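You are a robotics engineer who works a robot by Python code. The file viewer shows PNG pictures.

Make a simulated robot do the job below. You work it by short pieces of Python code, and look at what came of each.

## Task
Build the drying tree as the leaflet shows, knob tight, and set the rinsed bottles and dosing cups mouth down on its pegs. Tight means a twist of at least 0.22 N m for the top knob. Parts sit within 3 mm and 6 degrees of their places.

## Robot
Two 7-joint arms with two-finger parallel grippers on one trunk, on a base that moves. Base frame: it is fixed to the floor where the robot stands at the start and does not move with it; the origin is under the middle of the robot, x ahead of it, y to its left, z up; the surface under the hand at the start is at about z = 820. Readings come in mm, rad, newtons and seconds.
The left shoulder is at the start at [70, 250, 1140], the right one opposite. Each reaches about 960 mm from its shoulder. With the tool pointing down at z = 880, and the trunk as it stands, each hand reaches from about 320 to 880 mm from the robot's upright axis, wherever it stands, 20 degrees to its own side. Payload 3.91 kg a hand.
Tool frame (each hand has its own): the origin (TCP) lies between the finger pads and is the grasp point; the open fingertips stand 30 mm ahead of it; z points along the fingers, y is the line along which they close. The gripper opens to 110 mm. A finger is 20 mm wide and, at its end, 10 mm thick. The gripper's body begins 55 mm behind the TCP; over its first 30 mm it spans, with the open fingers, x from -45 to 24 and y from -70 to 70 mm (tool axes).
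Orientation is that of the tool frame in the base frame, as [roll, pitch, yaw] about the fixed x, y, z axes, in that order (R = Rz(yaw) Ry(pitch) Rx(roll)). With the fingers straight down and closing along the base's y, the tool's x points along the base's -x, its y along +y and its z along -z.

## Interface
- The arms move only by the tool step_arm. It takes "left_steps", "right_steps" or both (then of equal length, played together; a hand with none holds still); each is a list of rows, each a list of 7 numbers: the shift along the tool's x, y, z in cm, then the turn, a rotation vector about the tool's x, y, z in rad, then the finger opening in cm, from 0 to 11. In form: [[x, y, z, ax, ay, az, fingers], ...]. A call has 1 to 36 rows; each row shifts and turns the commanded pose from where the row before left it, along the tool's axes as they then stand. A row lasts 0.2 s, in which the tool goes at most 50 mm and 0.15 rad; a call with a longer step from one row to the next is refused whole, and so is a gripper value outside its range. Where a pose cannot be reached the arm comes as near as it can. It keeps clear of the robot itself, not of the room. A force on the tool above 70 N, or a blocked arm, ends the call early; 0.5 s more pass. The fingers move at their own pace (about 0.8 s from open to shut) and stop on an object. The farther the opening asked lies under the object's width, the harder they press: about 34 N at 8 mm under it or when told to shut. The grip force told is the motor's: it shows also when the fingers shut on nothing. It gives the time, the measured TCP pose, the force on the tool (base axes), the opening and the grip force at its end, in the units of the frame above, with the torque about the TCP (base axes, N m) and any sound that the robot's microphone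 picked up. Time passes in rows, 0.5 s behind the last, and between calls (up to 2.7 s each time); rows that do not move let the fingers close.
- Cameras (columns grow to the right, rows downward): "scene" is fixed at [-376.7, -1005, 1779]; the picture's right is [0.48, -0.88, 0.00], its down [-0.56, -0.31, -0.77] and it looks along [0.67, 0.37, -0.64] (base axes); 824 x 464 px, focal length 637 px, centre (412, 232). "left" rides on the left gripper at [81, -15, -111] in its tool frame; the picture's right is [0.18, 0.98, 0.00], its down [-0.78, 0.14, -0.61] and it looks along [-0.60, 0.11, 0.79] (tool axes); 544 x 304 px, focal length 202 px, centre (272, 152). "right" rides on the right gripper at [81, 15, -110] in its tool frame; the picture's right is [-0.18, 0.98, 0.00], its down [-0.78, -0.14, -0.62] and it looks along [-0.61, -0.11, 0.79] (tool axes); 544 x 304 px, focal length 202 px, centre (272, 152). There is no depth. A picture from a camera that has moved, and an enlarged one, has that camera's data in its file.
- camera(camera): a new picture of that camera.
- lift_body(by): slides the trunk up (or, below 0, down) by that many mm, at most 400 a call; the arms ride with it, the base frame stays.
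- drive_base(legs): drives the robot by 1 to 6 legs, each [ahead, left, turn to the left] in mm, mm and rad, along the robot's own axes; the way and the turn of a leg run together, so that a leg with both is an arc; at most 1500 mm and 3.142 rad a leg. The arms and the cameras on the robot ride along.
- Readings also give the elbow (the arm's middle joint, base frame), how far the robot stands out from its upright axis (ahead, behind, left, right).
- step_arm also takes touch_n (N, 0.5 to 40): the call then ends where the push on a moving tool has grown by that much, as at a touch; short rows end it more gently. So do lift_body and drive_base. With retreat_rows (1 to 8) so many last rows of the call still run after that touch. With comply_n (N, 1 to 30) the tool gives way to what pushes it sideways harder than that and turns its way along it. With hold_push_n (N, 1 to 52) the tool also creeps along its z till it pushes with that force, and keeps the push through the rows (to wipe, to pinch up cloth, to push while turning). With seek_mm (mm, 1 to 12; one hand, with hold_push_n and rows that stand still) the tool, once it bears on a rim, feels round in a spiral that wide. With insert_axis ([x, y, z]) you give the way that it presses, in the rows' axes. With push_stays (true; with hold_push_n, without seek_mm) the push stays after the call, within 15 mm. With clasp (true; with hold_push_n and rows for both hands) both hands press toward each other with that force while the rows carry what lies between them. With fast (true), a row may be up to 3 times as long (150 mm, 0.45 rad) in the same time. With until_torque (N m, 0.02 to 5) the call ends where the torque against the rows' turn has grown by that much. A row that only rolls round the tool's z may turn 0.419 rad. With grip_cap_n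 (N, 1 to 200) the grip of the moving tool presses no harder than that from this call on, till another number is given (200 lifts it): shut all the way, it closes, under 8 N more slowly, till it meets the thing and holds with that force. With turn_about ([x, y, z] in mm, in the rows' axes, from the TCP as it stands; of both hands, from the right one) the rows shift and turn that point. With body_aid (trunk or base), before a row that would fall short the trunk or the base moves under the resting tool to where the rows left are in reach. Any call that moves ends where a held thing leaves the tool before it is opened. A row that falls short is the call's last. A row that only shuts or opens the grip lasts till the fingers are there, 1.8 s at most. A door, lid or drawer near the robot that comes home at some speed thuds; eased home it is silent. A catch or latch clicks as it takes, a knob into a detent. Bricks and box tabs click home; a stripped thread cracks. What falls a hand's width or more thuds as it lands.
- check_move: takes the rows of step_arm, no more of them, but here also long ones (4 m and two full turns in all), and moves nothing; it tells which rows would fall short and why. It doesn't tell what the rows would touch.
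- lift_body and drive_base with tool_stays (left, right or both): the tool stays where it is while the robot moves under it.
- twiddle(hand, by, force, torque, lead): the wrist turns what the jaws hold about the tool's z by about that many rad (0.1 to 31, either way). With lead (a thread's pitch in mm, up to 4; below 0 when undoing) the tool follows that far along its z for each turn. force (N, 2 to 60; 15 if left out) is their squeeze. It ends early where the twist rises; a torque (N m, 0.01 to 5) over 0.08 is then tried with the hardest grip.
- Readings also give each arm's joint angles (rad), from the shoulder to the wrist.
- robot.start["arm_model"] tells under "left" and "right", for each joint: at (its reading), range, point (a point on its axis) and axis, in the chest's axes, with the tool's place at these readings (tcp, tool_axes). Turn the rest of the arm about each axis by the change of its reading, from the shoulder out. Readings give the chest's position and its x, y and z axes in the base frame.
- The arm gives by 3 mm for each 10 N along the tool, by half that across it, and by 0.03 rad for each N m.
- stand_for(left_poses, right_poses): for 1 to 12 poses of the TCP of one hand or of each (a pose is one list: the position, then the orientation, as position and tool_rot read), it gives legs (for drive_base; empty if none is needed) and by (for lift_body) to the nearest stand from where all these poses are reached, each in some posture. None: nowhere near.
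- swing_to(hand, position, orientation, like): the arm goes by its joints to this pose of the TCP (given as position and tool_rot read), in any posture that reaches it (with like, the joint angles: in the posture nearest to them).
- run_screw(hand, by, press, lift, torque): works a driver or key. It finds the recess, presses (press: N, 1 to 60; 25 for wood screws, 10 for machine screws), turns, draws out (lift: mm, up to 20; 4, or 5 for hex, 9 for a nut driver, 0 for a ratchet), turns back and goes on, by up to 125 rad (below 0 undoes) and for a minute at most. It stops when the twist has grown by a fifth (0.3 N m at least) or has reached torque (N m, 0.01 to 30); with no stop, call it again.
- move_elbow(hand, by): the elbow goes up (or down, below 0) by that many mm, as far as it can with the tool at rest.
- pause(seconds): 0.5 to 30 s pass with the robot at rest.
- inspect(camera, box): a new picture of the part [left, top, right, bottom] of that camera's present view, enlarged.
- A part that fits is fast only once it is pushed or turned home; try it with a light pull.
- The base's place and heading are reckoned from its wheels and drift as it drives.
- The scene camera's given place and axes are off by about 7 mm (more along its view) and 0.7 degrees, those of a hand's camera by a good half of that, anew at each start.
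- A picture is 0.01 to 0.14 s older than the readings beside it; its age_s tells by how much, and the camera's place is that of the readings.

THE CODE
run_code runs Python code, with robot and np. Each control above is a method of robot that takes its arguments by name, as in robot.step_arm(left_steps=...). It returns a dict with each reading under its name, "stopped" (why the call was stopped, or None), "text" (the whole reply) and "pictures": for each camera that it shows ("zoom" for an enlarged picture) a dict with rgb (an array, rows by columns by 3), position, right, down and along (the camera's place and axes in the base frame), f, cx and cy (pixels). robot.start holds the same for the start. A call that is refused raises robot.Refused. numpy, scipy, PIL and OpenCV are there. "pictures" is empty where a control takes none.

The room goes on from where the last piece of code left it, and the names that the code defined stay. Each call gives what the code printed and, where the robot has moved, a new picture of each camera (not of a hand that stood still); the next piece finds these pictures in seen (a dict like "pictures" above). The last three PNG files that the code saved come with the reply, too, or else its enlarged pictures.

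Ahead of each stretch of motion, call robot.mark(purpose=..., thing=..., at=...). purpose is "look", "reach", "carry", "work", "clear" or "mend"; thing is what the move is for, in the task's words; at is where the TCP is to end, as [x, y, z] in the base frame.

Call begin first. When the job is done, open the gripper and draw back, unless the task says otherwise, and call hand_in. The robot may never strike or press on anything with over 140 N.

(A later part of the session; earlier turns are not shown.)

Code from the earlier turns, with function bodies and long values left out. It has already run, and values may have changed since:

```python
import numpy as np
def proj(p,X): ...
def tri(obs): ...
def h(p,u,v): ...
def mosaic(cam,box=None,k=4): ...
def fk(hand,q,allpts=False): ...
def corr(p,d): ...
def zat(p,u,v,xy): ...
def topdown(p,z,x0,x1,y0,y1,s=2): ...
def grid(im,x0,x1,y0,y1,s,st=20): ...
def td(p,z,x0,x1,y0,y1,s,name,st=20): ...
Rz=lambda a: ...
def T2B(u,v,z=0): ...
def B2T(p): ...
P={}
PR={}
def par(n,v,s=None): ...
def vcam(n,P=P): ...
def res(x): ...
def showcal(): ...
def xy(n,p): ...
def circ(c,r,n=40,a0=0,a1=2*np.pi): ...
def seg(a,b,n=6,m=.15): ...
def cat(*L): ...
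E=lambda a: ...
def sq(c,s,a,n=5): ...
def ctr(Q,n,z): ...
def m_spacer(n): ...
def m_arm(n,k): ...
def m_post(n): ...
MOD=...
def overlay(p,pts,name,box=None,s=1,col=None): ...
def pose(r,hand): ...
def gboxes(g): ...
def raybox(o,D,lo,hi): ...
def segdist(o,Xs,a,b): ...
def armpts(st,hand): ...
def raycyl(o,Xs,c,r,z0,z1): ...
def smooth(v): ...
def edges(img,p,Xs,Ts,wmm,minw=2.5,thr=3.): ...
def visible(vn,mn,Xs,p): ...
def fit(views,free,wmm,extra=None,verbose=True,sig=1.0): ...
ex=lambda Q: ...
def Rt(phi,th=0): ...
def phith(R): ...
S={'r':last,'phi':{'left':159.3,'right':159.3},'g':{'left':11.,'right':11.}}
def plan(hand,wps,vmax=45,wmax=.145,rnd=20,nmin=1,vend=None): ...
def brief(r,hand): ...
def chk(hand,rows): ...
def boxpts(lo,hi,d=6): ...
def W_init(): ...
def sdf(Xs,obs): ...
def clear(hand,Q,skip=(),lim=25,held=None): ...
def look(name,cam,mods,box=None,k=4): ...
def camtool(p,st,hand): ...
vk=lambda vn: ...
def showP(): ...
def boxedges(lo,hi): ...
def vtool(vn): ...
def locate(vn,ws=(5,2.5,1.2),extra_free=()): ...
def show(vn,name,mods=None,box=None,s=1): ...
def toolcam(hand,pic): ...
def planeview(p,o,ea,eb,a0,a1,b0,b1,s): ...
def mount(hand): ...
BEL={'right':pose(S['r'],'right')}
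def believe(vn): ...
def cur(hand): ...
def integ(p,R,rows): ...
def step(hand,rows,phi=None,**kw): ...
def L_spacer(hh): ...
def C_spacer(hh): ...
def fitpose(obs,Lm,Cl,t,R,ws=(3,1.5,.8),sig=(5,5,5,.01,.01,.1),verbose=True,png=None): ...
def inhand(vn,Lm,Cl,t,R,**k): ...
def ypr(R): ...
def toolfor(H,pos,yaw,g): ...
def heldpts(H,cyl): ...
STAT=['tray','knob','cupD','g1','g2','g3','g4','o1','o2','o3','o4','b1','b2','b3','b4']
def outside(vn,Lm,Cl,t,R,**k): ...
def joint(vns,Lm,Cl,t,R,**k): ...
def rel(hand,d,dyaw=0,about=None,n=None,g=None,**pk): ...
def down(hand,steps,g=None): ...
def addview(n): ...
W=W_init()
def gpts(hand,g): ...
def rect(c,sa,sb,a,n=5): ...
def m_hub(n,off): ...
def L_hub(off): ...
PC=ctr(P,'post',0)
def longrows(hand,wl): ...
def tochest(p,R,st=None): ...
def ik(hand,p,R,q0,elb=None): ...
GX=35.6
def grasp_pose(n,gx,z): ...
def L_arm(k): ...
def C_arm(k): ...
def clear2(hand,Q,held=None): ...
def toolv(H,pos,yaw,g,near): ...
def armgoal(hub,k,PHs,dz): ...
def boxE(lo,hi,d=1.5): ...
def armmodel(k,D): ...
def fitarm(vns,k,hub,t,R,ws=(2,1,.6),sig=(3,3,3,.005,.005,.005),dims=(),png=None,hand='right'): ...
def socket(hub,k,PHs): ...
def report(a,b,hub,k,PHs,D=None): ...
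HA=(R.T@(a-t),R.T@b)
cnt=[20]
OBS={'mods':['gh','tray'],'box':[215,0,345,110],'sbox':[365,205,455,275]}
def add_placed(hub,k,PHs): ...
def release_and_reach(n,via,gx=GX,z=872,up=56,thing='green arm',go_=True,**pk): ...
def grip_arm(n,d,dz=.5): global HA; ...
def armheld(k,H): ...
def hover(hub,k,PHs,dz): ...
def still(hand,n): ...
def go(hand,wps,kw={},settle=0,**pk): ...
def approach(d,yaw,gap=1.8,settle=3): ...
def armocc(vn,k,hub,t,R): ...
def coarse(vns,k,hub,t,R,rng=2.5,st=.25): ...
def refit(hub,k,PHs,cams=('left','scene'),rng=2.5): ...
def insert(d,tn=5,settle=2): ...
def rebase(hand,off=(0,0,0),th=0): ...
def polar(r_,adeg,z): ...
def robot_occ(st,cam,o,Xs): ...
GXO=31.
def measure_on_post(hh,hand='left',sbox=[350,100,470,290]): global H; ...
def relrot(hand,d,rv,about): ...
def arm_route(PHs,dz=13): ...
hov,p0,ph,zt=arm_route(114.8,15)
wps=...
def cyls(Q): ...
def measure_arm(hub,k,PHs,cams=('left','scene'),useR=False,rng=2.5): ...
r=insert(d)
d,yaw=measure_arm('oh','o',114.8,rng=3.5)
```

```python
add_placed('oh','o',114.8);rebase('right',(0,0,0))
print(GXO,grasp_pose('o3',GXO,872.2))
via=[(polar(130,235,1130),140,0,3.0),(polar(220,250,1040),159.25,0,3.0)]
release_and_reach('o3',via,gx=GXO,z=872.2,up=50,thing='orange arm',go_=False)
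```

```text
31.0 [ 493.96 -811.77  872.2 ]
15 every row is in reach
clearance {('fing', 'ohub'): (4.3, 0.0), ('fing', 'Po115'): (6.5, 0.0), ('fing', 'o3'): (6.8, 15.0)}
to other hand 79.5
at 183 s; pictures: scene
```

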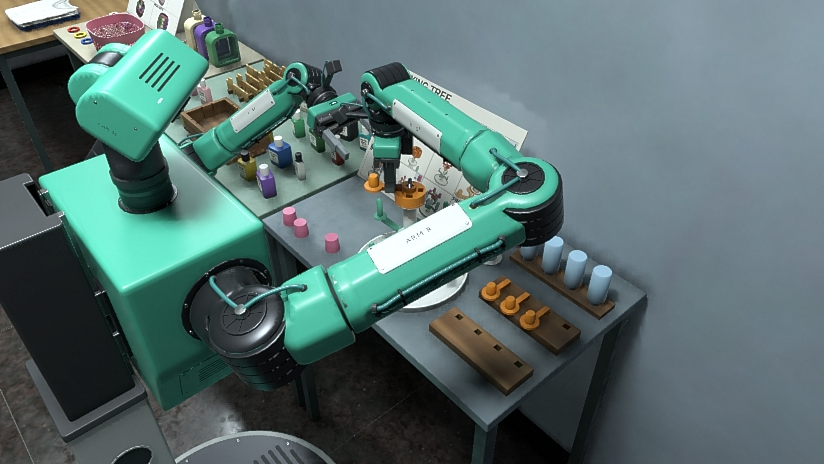

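```python
via=[(polar(80,258,1118),132,0,3.0)]
d=release_and_reach('o3',via,gx=GXO,z=872.2,up=48,thing='orange arm',go_=True)
```

```text
14 every row is in reach
clearance {('fing', 'ohub'): (4.3, 0.0), ('fing', 'Po115'): (6.5, 0.0), ('fing', 'o3'): (6.8, 13.9)}
to other hand 79.5
right t 183.6 pos [ 486.1 -481.4 1074.4] phi/th 114.8 -0.2 F [0.0, 0.6, 0.9] T [0.03, -0.02, 0.05] gap 30.0 0.1 stopped: None
    right joints allow a turn about the tool's z of: [4.538, -2.094]
    believed [ 486.2 -479.9 1073.9] minus reading [ 0.1  1.5 -0.5]
right t 187.3 pos [ 493.1 -812.1  874.5] phi/th 158.8 -0.1 F [-0.3, -0.2, -0.4] T [0.02, -0.02, 0.02] gap 30.0 0.1 stopped: None
    right joints allow a turn about the tool's z of: [5.411, -0.524]
    believed [ 493.96 -811.77  872.2 ] minus reading [ 0.86  0.33 -2.3 ]
R62 208 med|r| 0.29; 
R62 [-1.24 -0.73 -2.22  0.05 -0.07 -0.04]
tool seen at [ 491.57 -811.49  874.83] [158.89  -0.17] minus reading [-1.53  0.61  0.33]
grip point in tool [-2.32  0.61  2.63]
at 187 s; pictures: scene, right, a.png
```

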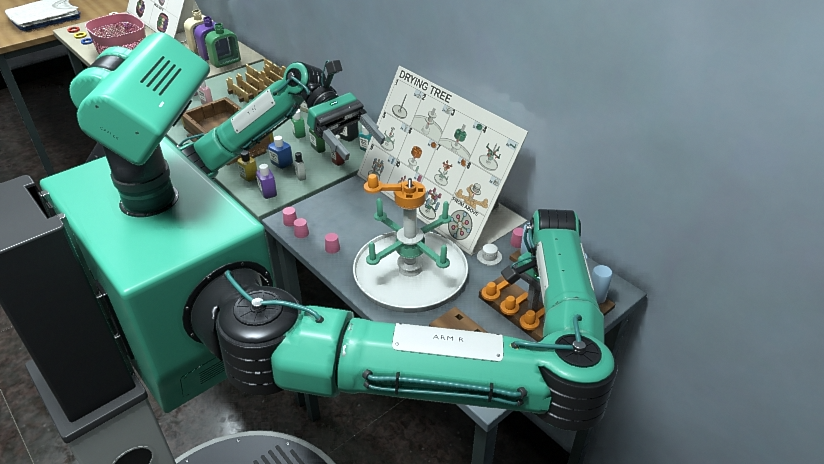

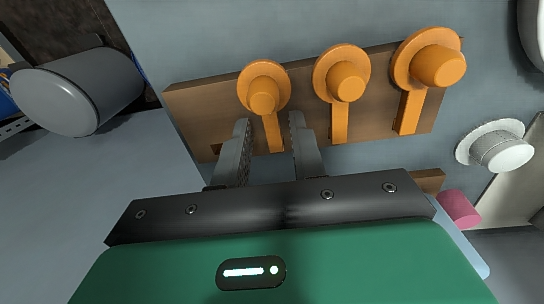

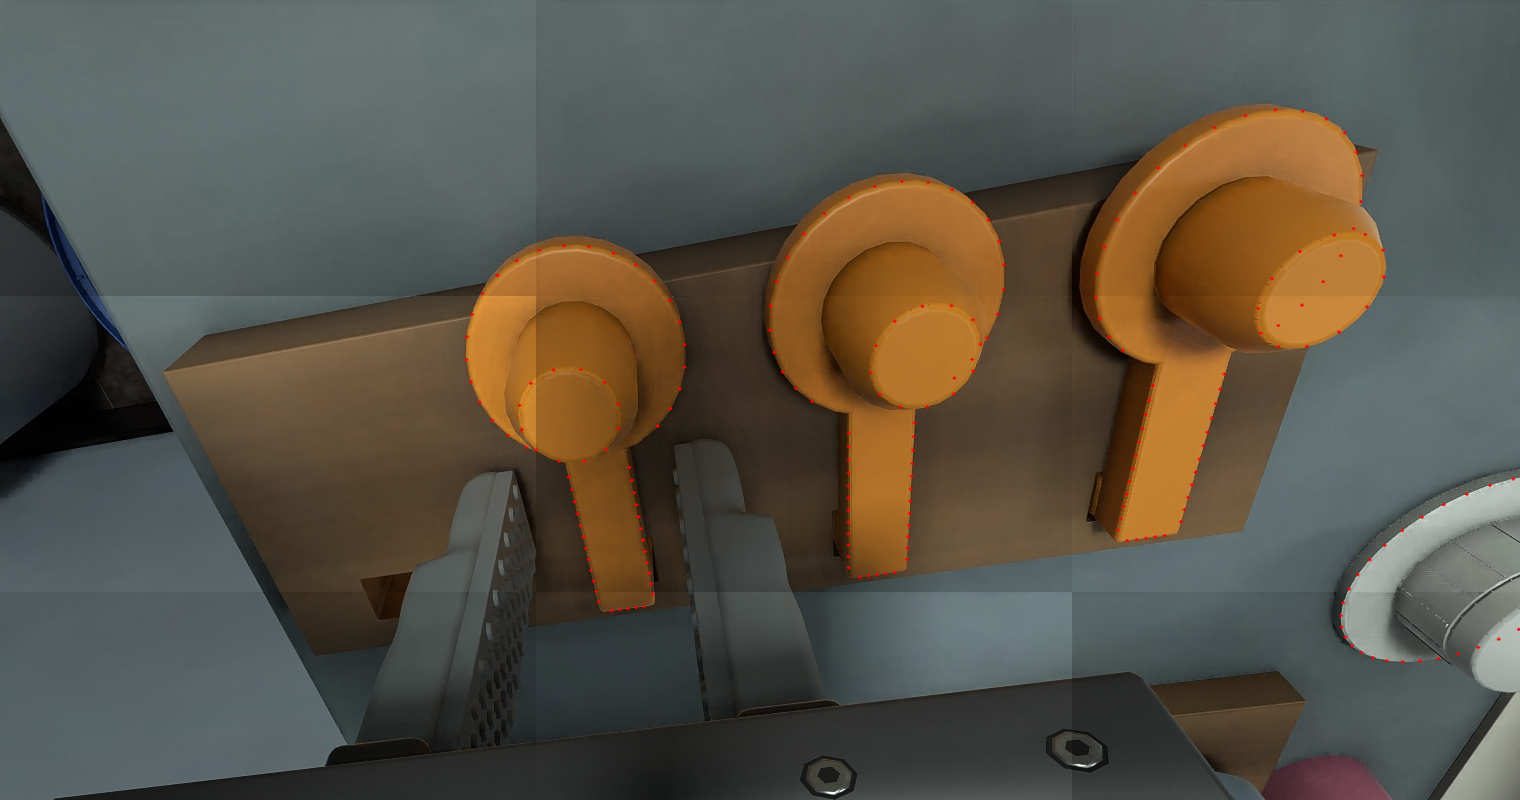

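```python
grip_arm('o3',d,dz=.6)
PHs=24.8
hov,p0,ph,zt=arm_route(PHs,15);print(hov,p0,ph)
zt=1132
wps=[(p0+[0,0,70],ph,0,0),(polar(120,272,zt),75,0,0),(np.r_[hov[0][:2],zt],hov[1],0,0),(hov[0]+[0,0,16],*hov[1:]),hov]
rows=plan('right',wps,rnd=10,vmax=42,wmax=.21);print(len(rows),chk('right',rows[:36]) )
clear('right',plan.Q,held=armheld('o',HA),lim=20);clear2('right',plan.Q,held=armheld('o',HA))
```

```text
right t 188.0 pos [ 493.7 -812.6  873.2] phi/th 158.9 -0.1 F [-0.8, 0.6, 4.3] T [-0.01, 0.0, 0.03] gap 11.1 34.1 stopped: None
    right joints allow a turn about the tool's z of: [5.411, -0.524]
    believed [ 493.6  -811.43  871.6 ] minus reading [-0.1   1.17 -1.6 ]
R63 143 med|r| 0.23; 
R63 [-0.3  -1.16 -0.07 -0.02  0.01 -0.07]
tool seen at [ 492.96 -811.7   873.9 ] [158.96  -0.19] minus reading [-0.74  0.9   0.7 ]
tenon in tool [-19.79   0.6   26.95]
(array([ 540.91, -498.81, 1107.59]), np.float64(24.522901922225884), 0, 0) [ 492.96 -811.7   873.9 ] 158.96177360596016
16 every row is in reach
clearance {('held', 'o2'): (14.7, 0.0), ('held', 'table'): (3.4, 0.0), ('held', 'post'): (9.4, 14.6), ('held', 'ohub'): (4.4, 16.0), ('held', 'Po115'): (15.9, 16.0)}
to other hand 69.1
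at 188 s; pictures: scene, right, b.png
```

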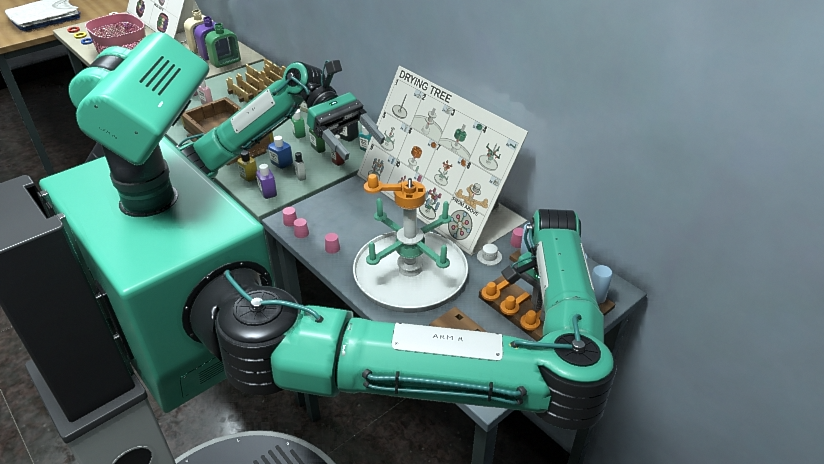

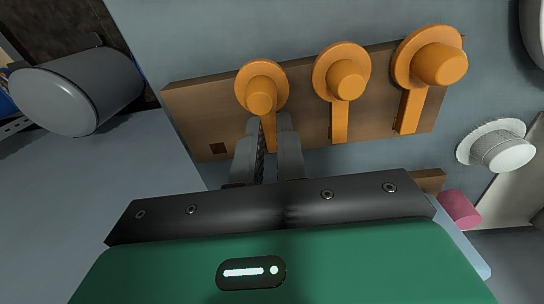

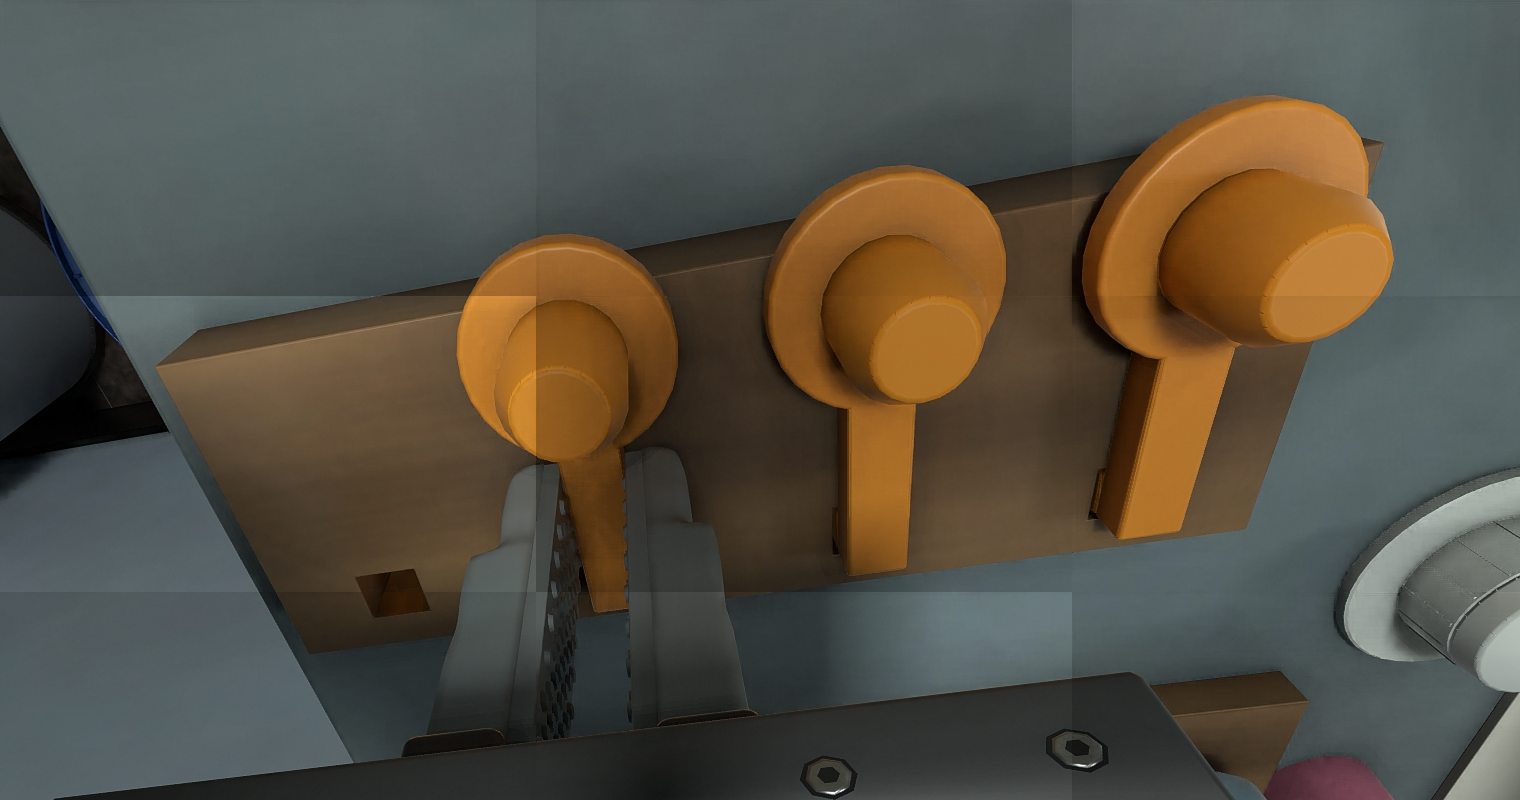

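```python
robot.mark(purpose='carry',thing='orange arm',at=list(hov[0]-[0,0,31]))
r=go('right',wps,kw=dict(fast=True),rnd=10,vmax=42,wmax=.21,settle=2)
d,yaw=measure_arm('oh','o',PHs,useR=True,rng=3)
```

```text
right t 192.6 pos [ 544.7 -499.1 1106. ] phi/th 24.6 -0.1 F [0.0, 0.8, 0.4] T [-0.01, 0.0, -0.02] gap 11.0 34.2 stopped: None
    right joints allow a turn about the tool's z of: [2.967, -3.491]
    believed [ 540.91 -498.81 1107.59] minus reading [-3.79  0.29  1.59]
R64 315 med|r| 0.17; 
R64 [-0.21 -2.24 -1.38 -0.2  -0.03 -0.08]
tool seen at [ 547.44 -500.43 1106.59] [24.73 -0.09] minus reading [ 2.74 -1.33  0.59]
L64 195 med|r| 0.24; S64 72 med|r| 0.17; 
hub moved [ 0.02  0.22 -0.04]
coarse [-0.5   0.25 -0.75]
arm fit ['L64', 'S64'] [-0.08 -0.04 -0.17] [ 0.11  0.31 -0.06] {} [(88, 0.63), (121, 0.62)]
tenon tip - socket [ 6.06 -1.37 13.11] radial 4.93 tangential -3.79 yaw off 0.19 tilt [-0.16  0.22]
at 193 s; pictures: scene, right, a.png
```

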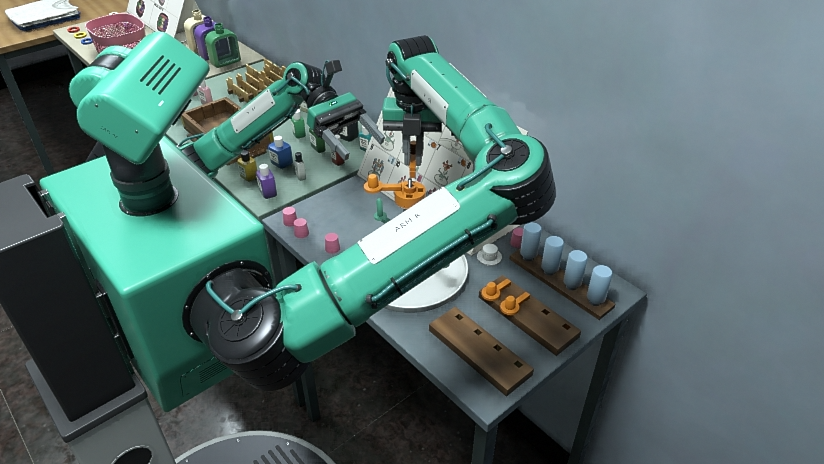

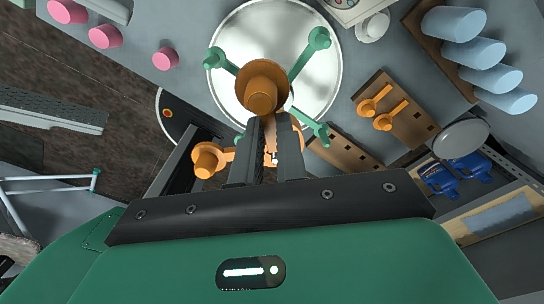

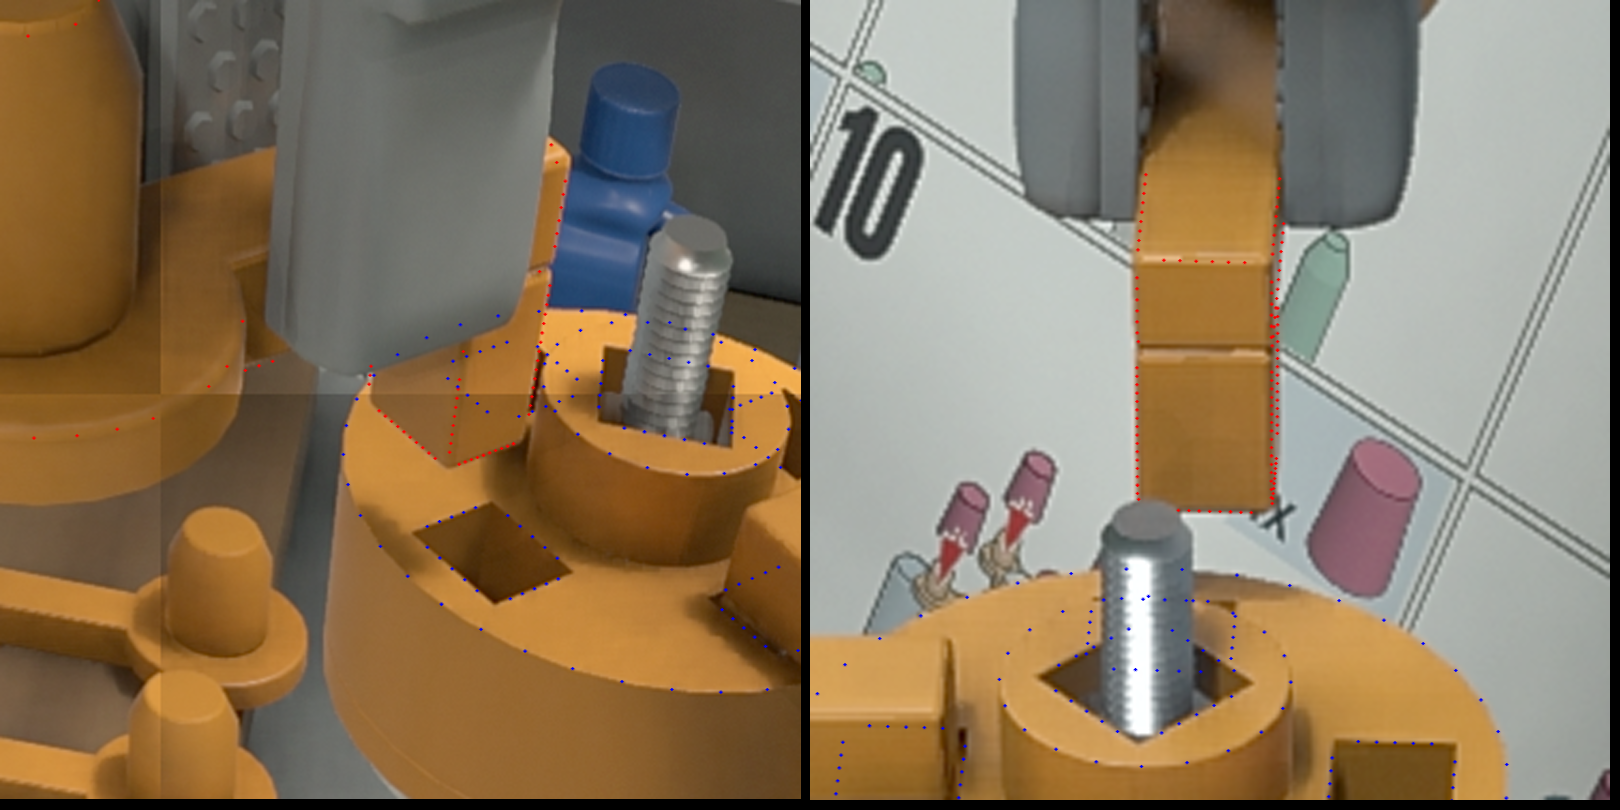

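```python
r=approach(d,yaw,gap=2); d,yaw=measure_arm('oh','o',PHs)
```

```text
right t 194.2 pos [ 536.9 -499.9 1093.3] phi/th 24.6 -0.1 F [-0.2, 0.0, 0.8] T [-0.04, 0.0, 0.0] gap 11.0 33.9 stopped: None
    right joints allow a turn about the tool's z of: [2.967, -3.491]
    believed [ 540.93 -498.73 1094.56] minus reading [4.03 1.17 1.26]
L65 164 med|r| 0.24; S65 99 med|r| 0.15; 
hub moved [-0.04 -0.14 -0.02]
coarse [-1.25 -1.   -0.75]
arm fit ['L65', 'S65'] [-0.13 -0.02 -0.28] [ 0.06  0.25 -0.04] {} [(78, 0.62), (91, 0.66)]
tenon tip - socket [-1.13 -0.77  0.97] radial -1.35 tangential -0.22 yaw off 0.22 tilt [-0.21  0.17]
at 194 s; pictures: scene, right, a.png
```

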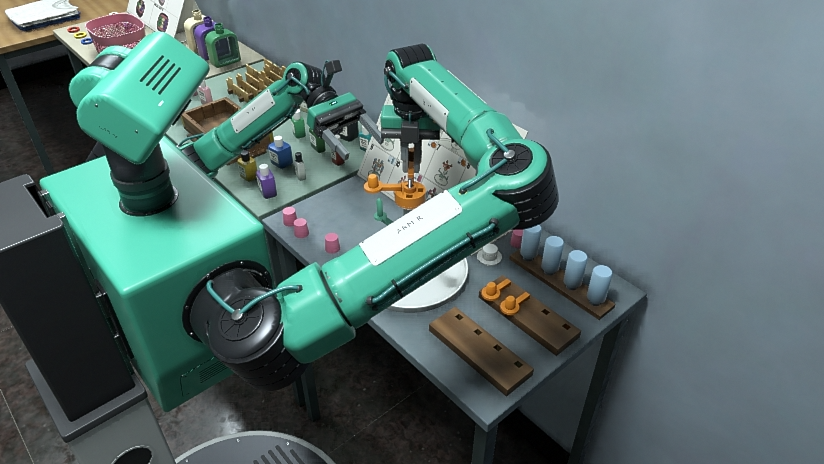

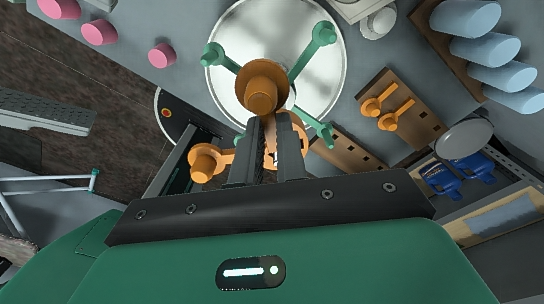

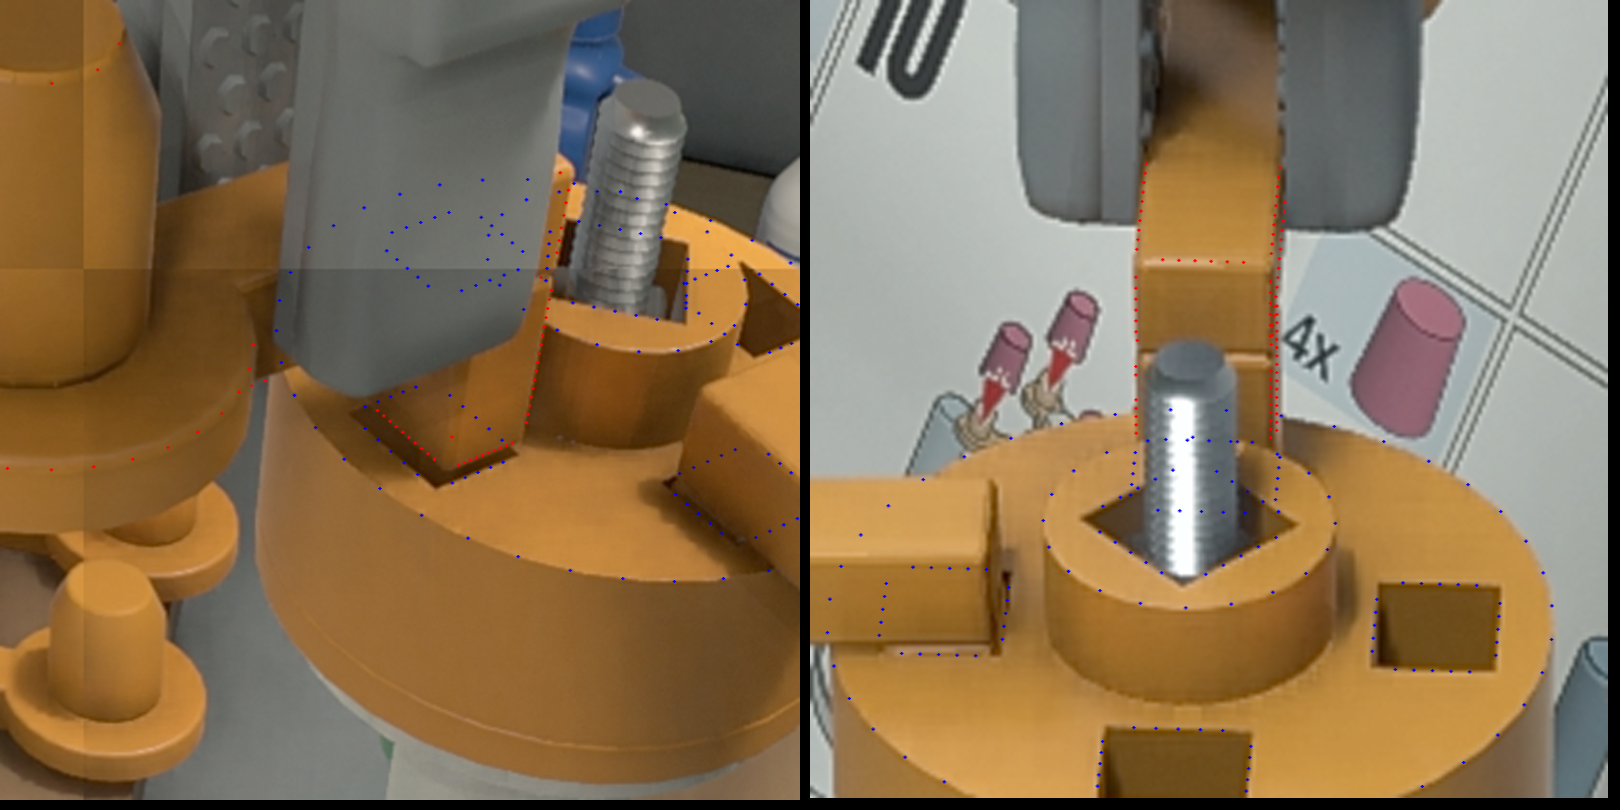

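```python
r=insert(d,settle=3); d,yaw=measure_arm('oh','o',PHs,rng=3.5)
```

```text
right t 198.8 pos [ 537.8 -498.  1076.6] phi/th 24.8 0.1 F [1.9, 0.3, 0.2] T [0.0, -0.04, 0.02] gap 11.0 34.4 stopped: stopped in row 20 (right hand): the force on the tool changed by as much as was asked; the commanded pose now lies on the row's line, as far along as the tool got
    right joints allow a turn about the tool's z of: [2.967, -3.491]
    stopped in row 20 (right hand): the force on the tool changed by as much as was asked; the commanded pose now lies on the row's line, as far along as the tool got
    believed [ 540.7  -497.75 1076.82] minus reading [2.9  0.25 0.22]
L66 149 med|r| 0.21; S66 113 med|r| 0.16; 
hub moved [-0.09 -0.02  0.22]
coarse [-0.5  -1.25  0.5 ]
arm fit ['L66', 'S66'] [-0.05 -0.08  0.08] [-0.03  0.02 -0.08] {} [(40, 0.8), (36, 0.62)]
tenon tip - socket [ -0.6    0.07 -15.21] radial -0.51 tangential 0.32 yaw off 0.14 tilt [-0.47  0.11]
at 199 s; pictures: scene, right, a.png
```

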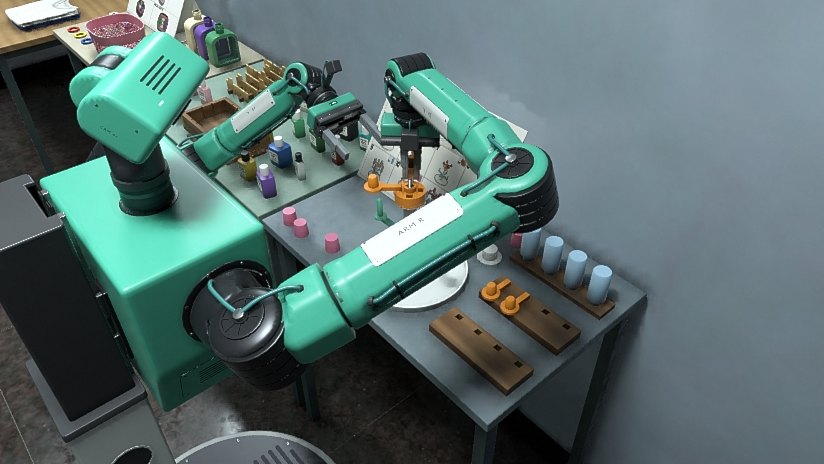

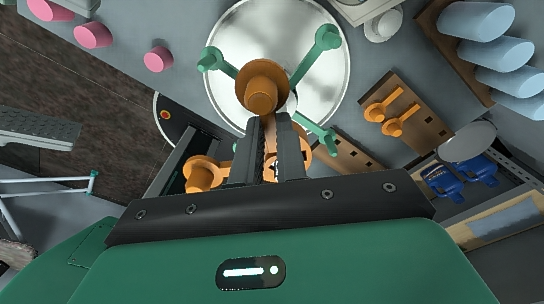

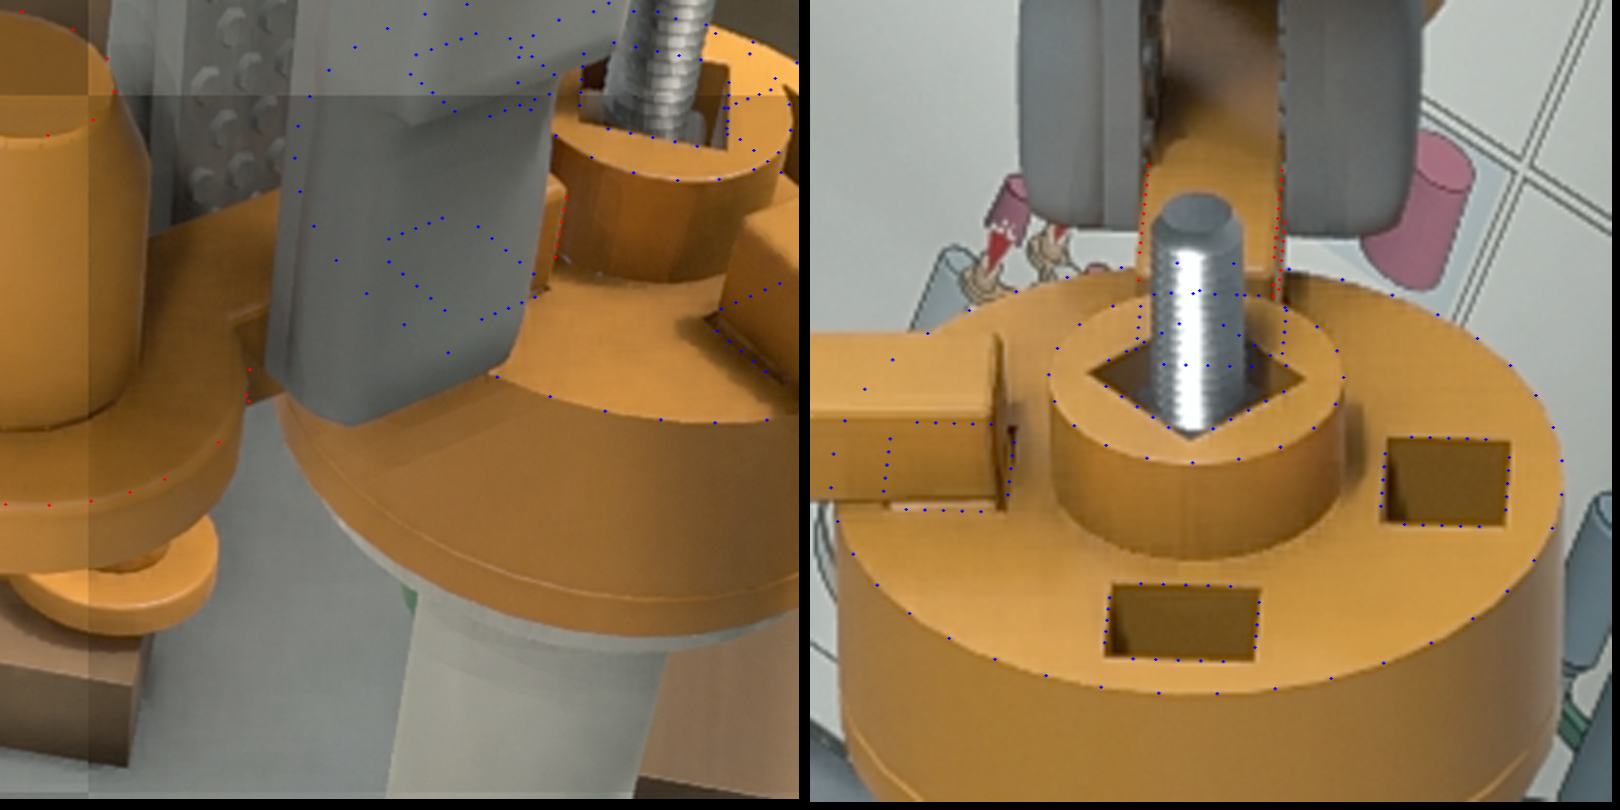

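```python
r=step('right',down('right',[.7,.7,.7,.6]),touch_n=7); d,yaw=measure_arm('oh','o',PHs,rng=2.5)
add_placed('oh','o',PHs);rebase('right',(0,0,0))
via=[(polar(90,285,1118),80,0,3.0)]
release_and_reach('o2',via,gx=GXO,z=872.2,up=48,thing='orange arm',go_=False,wmax=.21)
```

```text
right t 200.0 pos [ 537.8 -498.5 1077.1] phi/th 24.8 0.1 F [1.6, -1.6, 4.7] T [-0.03, 0.03, 0.06] gap 11.0 33.9 stopped: None
    right joints allow a turn about the tool's z of: [2.967, -3.491]
    believed [ 540.21 -498.91 1074.7 ] minus reading [ 2.41 -0.41 -2.4 ]
L67 152 med|r| 0.26; S67 110 med|r| 0.20; 
hub moved [0.15 0.47 0.24]
coarse [0.25 0.5  2.5 ]
arm fit ['L67', 'S67'] [-0.09 -0.1   0.08] [-0.02  0.04 -0.05] {} [(38, 0.47), (30, 0.45)]
tenon tip - socket [ -0.41   0.15 -15.34] radial -0.31 tangential 0.31 yaw off -0.08 tilt [-0.46  0.12]
16 every row is in reach
clearance {('fing', 'ohub'): (7.1, 0.0), ('fing', 'Po25'): (7.8, 0.0), ('fing', 'o2'): (6.8, 16.0)}
to other hand 82.8
at 200 s; pictures: scene, a.png
```

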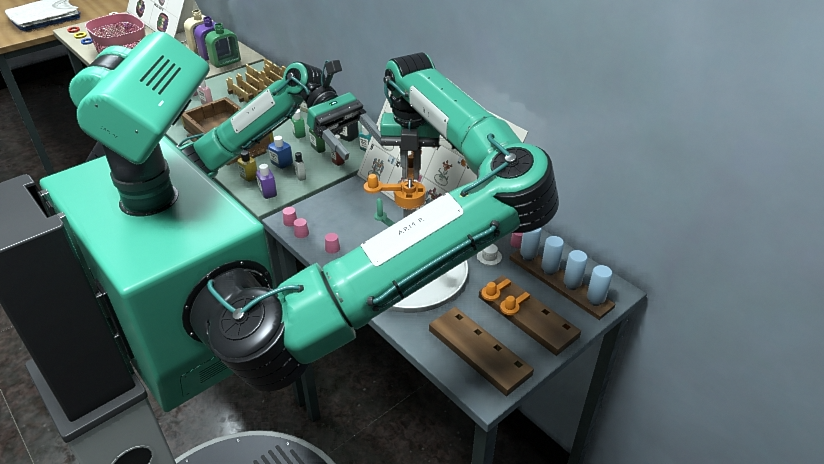

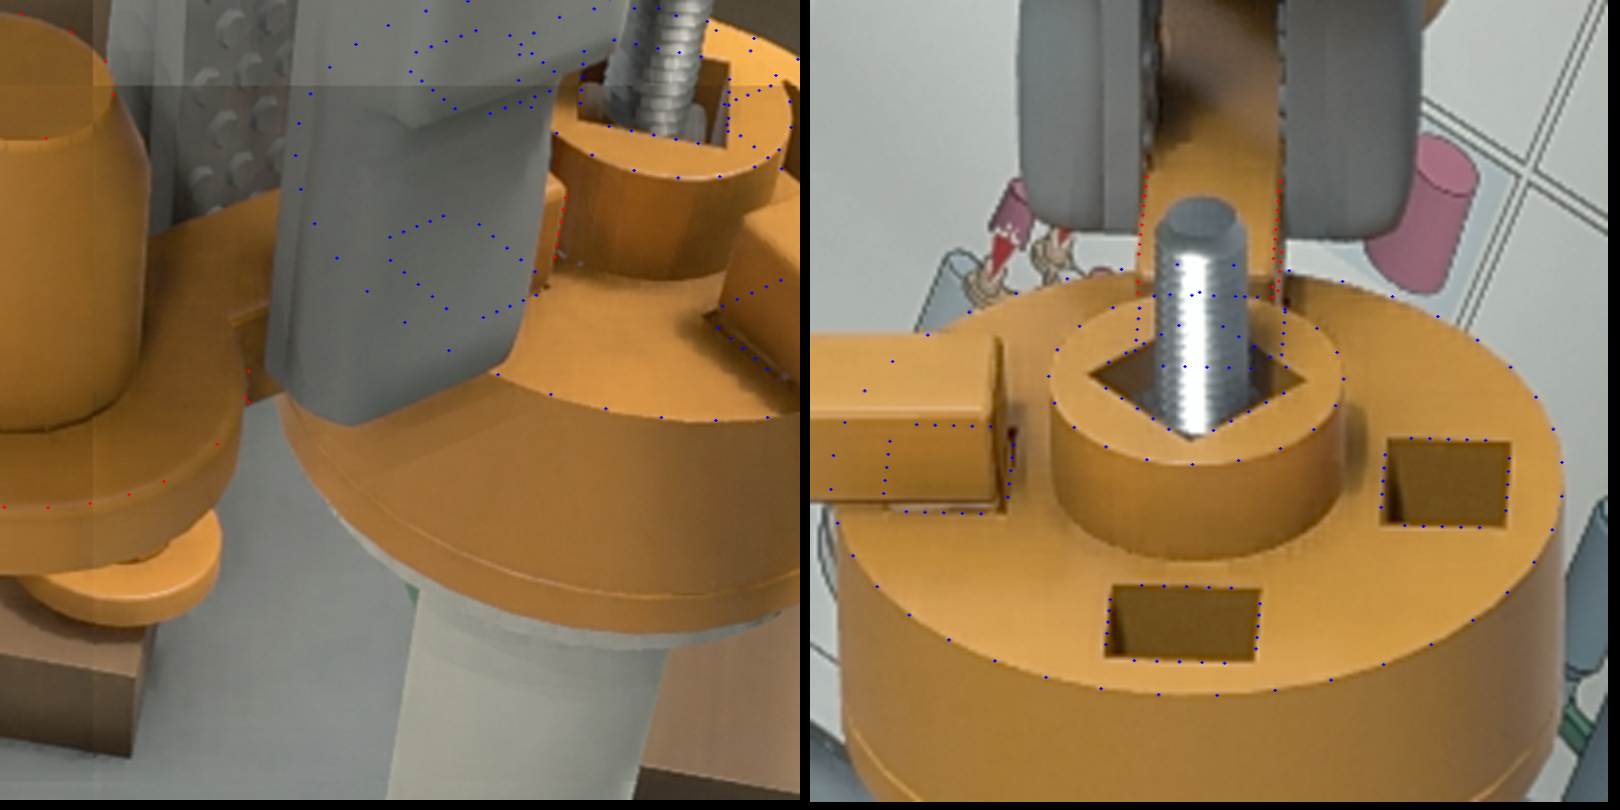

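```python
def release_and_reach(n,via,gx=GX,z=872,up=56,thing='green arm',go_=True,kw={},**pk):
    p0,R0,ph,th=cur('right');g=grasp_pose(n,gx,z)
    wps=[(p0+[0,0,up],ph,0,3.0)]+via+[(g+[0,0,62],159.25,0,3.0),(g,159.25,0,3.0)]
    gs=S['g']['right'];S['g']['right']=3.0;rows=plan('right',wps,**{**dict(rnd=10,vmax=42),**pk});print(len(rows),chk('right',rows[:36]));clear('right',plan.Q,lim=14);clear2('right',plan.Q)
    if not go_: S['g']['right']=gs;return
    robot.mark(purpose='clear',thing=thing,at=list(p0+[0,0,up]));step('right',[[0,0,0,0,0,0,3.0]])
    robot.mark(purpose='reach',thing='orange arm',at=list(g));go('right',wps,kw=kw,**{**dict(rnd=10,vmax=42),**pk})
    cnt[0]+=1;vn='R%d'%cnt[0];look(vn,'right',STAT,[120,0,500,200]);locate(vn);believe(vn);t,R=BEL['right'];d=R.T@(g-t);print('grip point in tool',d);show(vn,'a.png');return d
print(STAT)
d=release_and_reach('o2',via,gx=GXO,z=873,up=48,thing='orange arm',go_=True,kw=dict(fast=True),wmax=.21)
```

```text
['tray', 'knob', 'cupD', 'o1', 'o2', 'b1', 'b2', 'b3', 'b4']
16 every row is in reach
clearance {('fing', 'ohub'): (7.1, 0.0), ('fing', 'Po25'): (7.8, 0.0), ('fing', 'o2'): (6.8, 16.0)}
to other hand 82.8
right t 201.0 pos [ 538.1 -499.  1077.3] phi/th 24.8 -0.2 F [0.1, 0.7, -0.3] T [0.01, -0.01, 0.0] gap 29.9 0.0 stopped: None
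    right joints allow a turn about the tool's z of: [2.967, -3.491]
    believed [ 537.8 -498.5 1077.1] minus reading [-0.3  0.5 -0.2]
right t 204.7 pos [ 510.6 -762.   869.8] phi/th 158.7 0.2 F [1.3, -1.6, 2.1] T [-0.04, -0.08, 0.03] gap 29.9 0.0 stopped: None
    right joints allow a turn about the tool's z of: [5.236, -0.698]
    believed [ 512.39 -763.23  873.  ] minus reading [ 1.79 -1.23  3.2 ]
R68 161 med|r| 0.35; 
R68 [ 0.37 -0.62 -0.96  0.    0.11 -0.01]
tool seen at [ 509.43 -761.86  870.46] [158.71   0.21] minus reading [-1.17  0.14  0.66]
grip point in tool [-3.25 -0.21 -2.55]
at 205 s; pictures: scene, right, a.png
```

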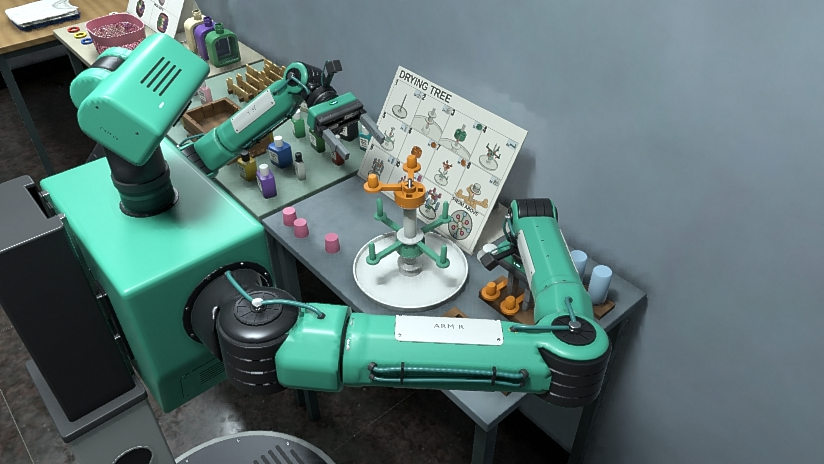

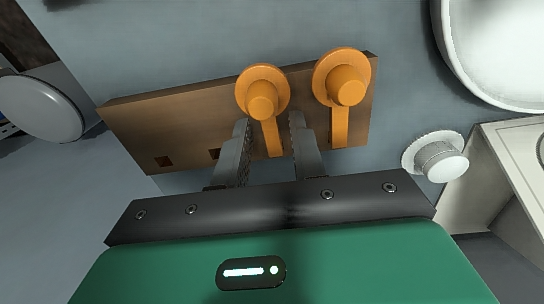

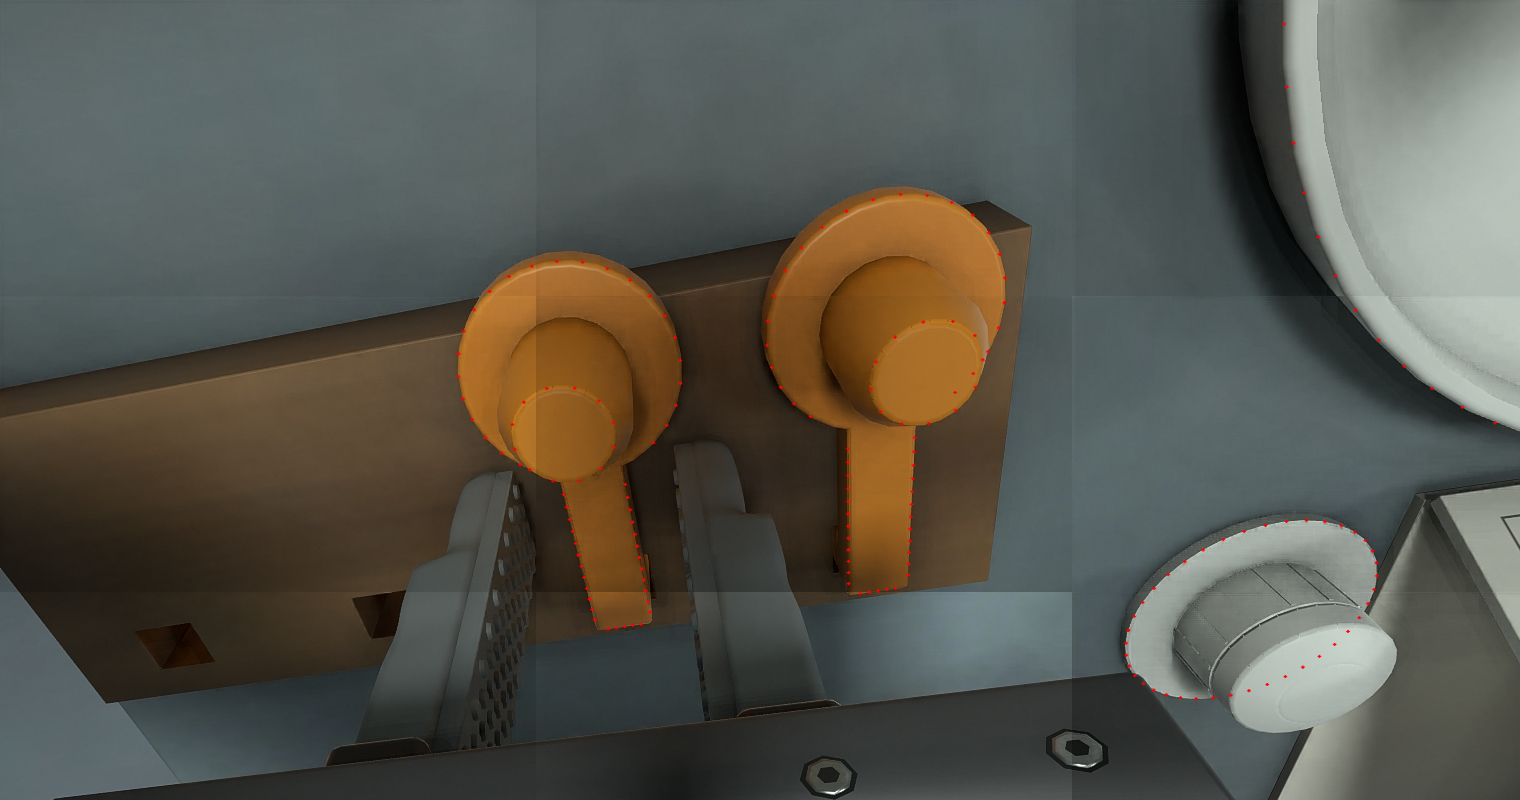

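```python
grip_arm('o2',d,dz=.6)
PHs=-65.2
hov,p0,ph,zt=arm_route(PHs,15);print(hov,p0,ph)
zt=1128
wps=[(p0+[0,0,60],ph,0,0),(polar(150,278,1080),30,0,0),(np.r_[hov[0][:2],zt],hov[1],0,0),hov]
rows=plan('right',wps,rnd=10,vmax=42,wmax=.26);print(len(rows),chk('right',rows[:36]) )
clear('right',plan.Q,held=armheld('o',HA),lim=25);clear2('right',plan.Q,held=armheld('o',HA))
```

```text
right t 206.2 pos [ 514.2 -762.9  870.7] phi/th 159.1 -0.1 F [-2.2, -0.7, 0.4] T [0.02, 0.07, -0.01] gap 11.1 33.7 stopped: None
    right joints allow a turn about the tool's z of: [5.236, -0.698]
    believed [ 511.92 -762.66  872.4 ] minus reading [-2.28  0.24  1.7 ]
R69 97 med|r| 0.20; 
R69 [-1.09 -1.19 -0.97 -0.12  0.11 -0.02]
tool seen at [ 511.69 -762.28  870.92] [159.21  -0.05] minus reading [-2.51  0.62  0.22]
tenon in tool [-19.89  -0.75  23.92]
(array([ 520.98, -552.97, 1104.57]), np.float64(-65.0696375170192), 0, 0) [ 511.69 -762.28  870.92] 159.21108047636002
19 every row is in reach
clearance {('fing', 'o1'): (22.0, 0.0), ('fing', 'table'): (24.6, 0.0), ('held', 'o1'): (14.0, 0.3), ('held', 'table'): (3.4, 0.0), ('held', 'post'): (11.7, 18.7), ('held', 'ohub'): (7.8, 18.7), ('held', 'Po25'): (17.3, 18.7)}
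to other hand 134.8
at 206 s; pictures: scene, right, b.png
```

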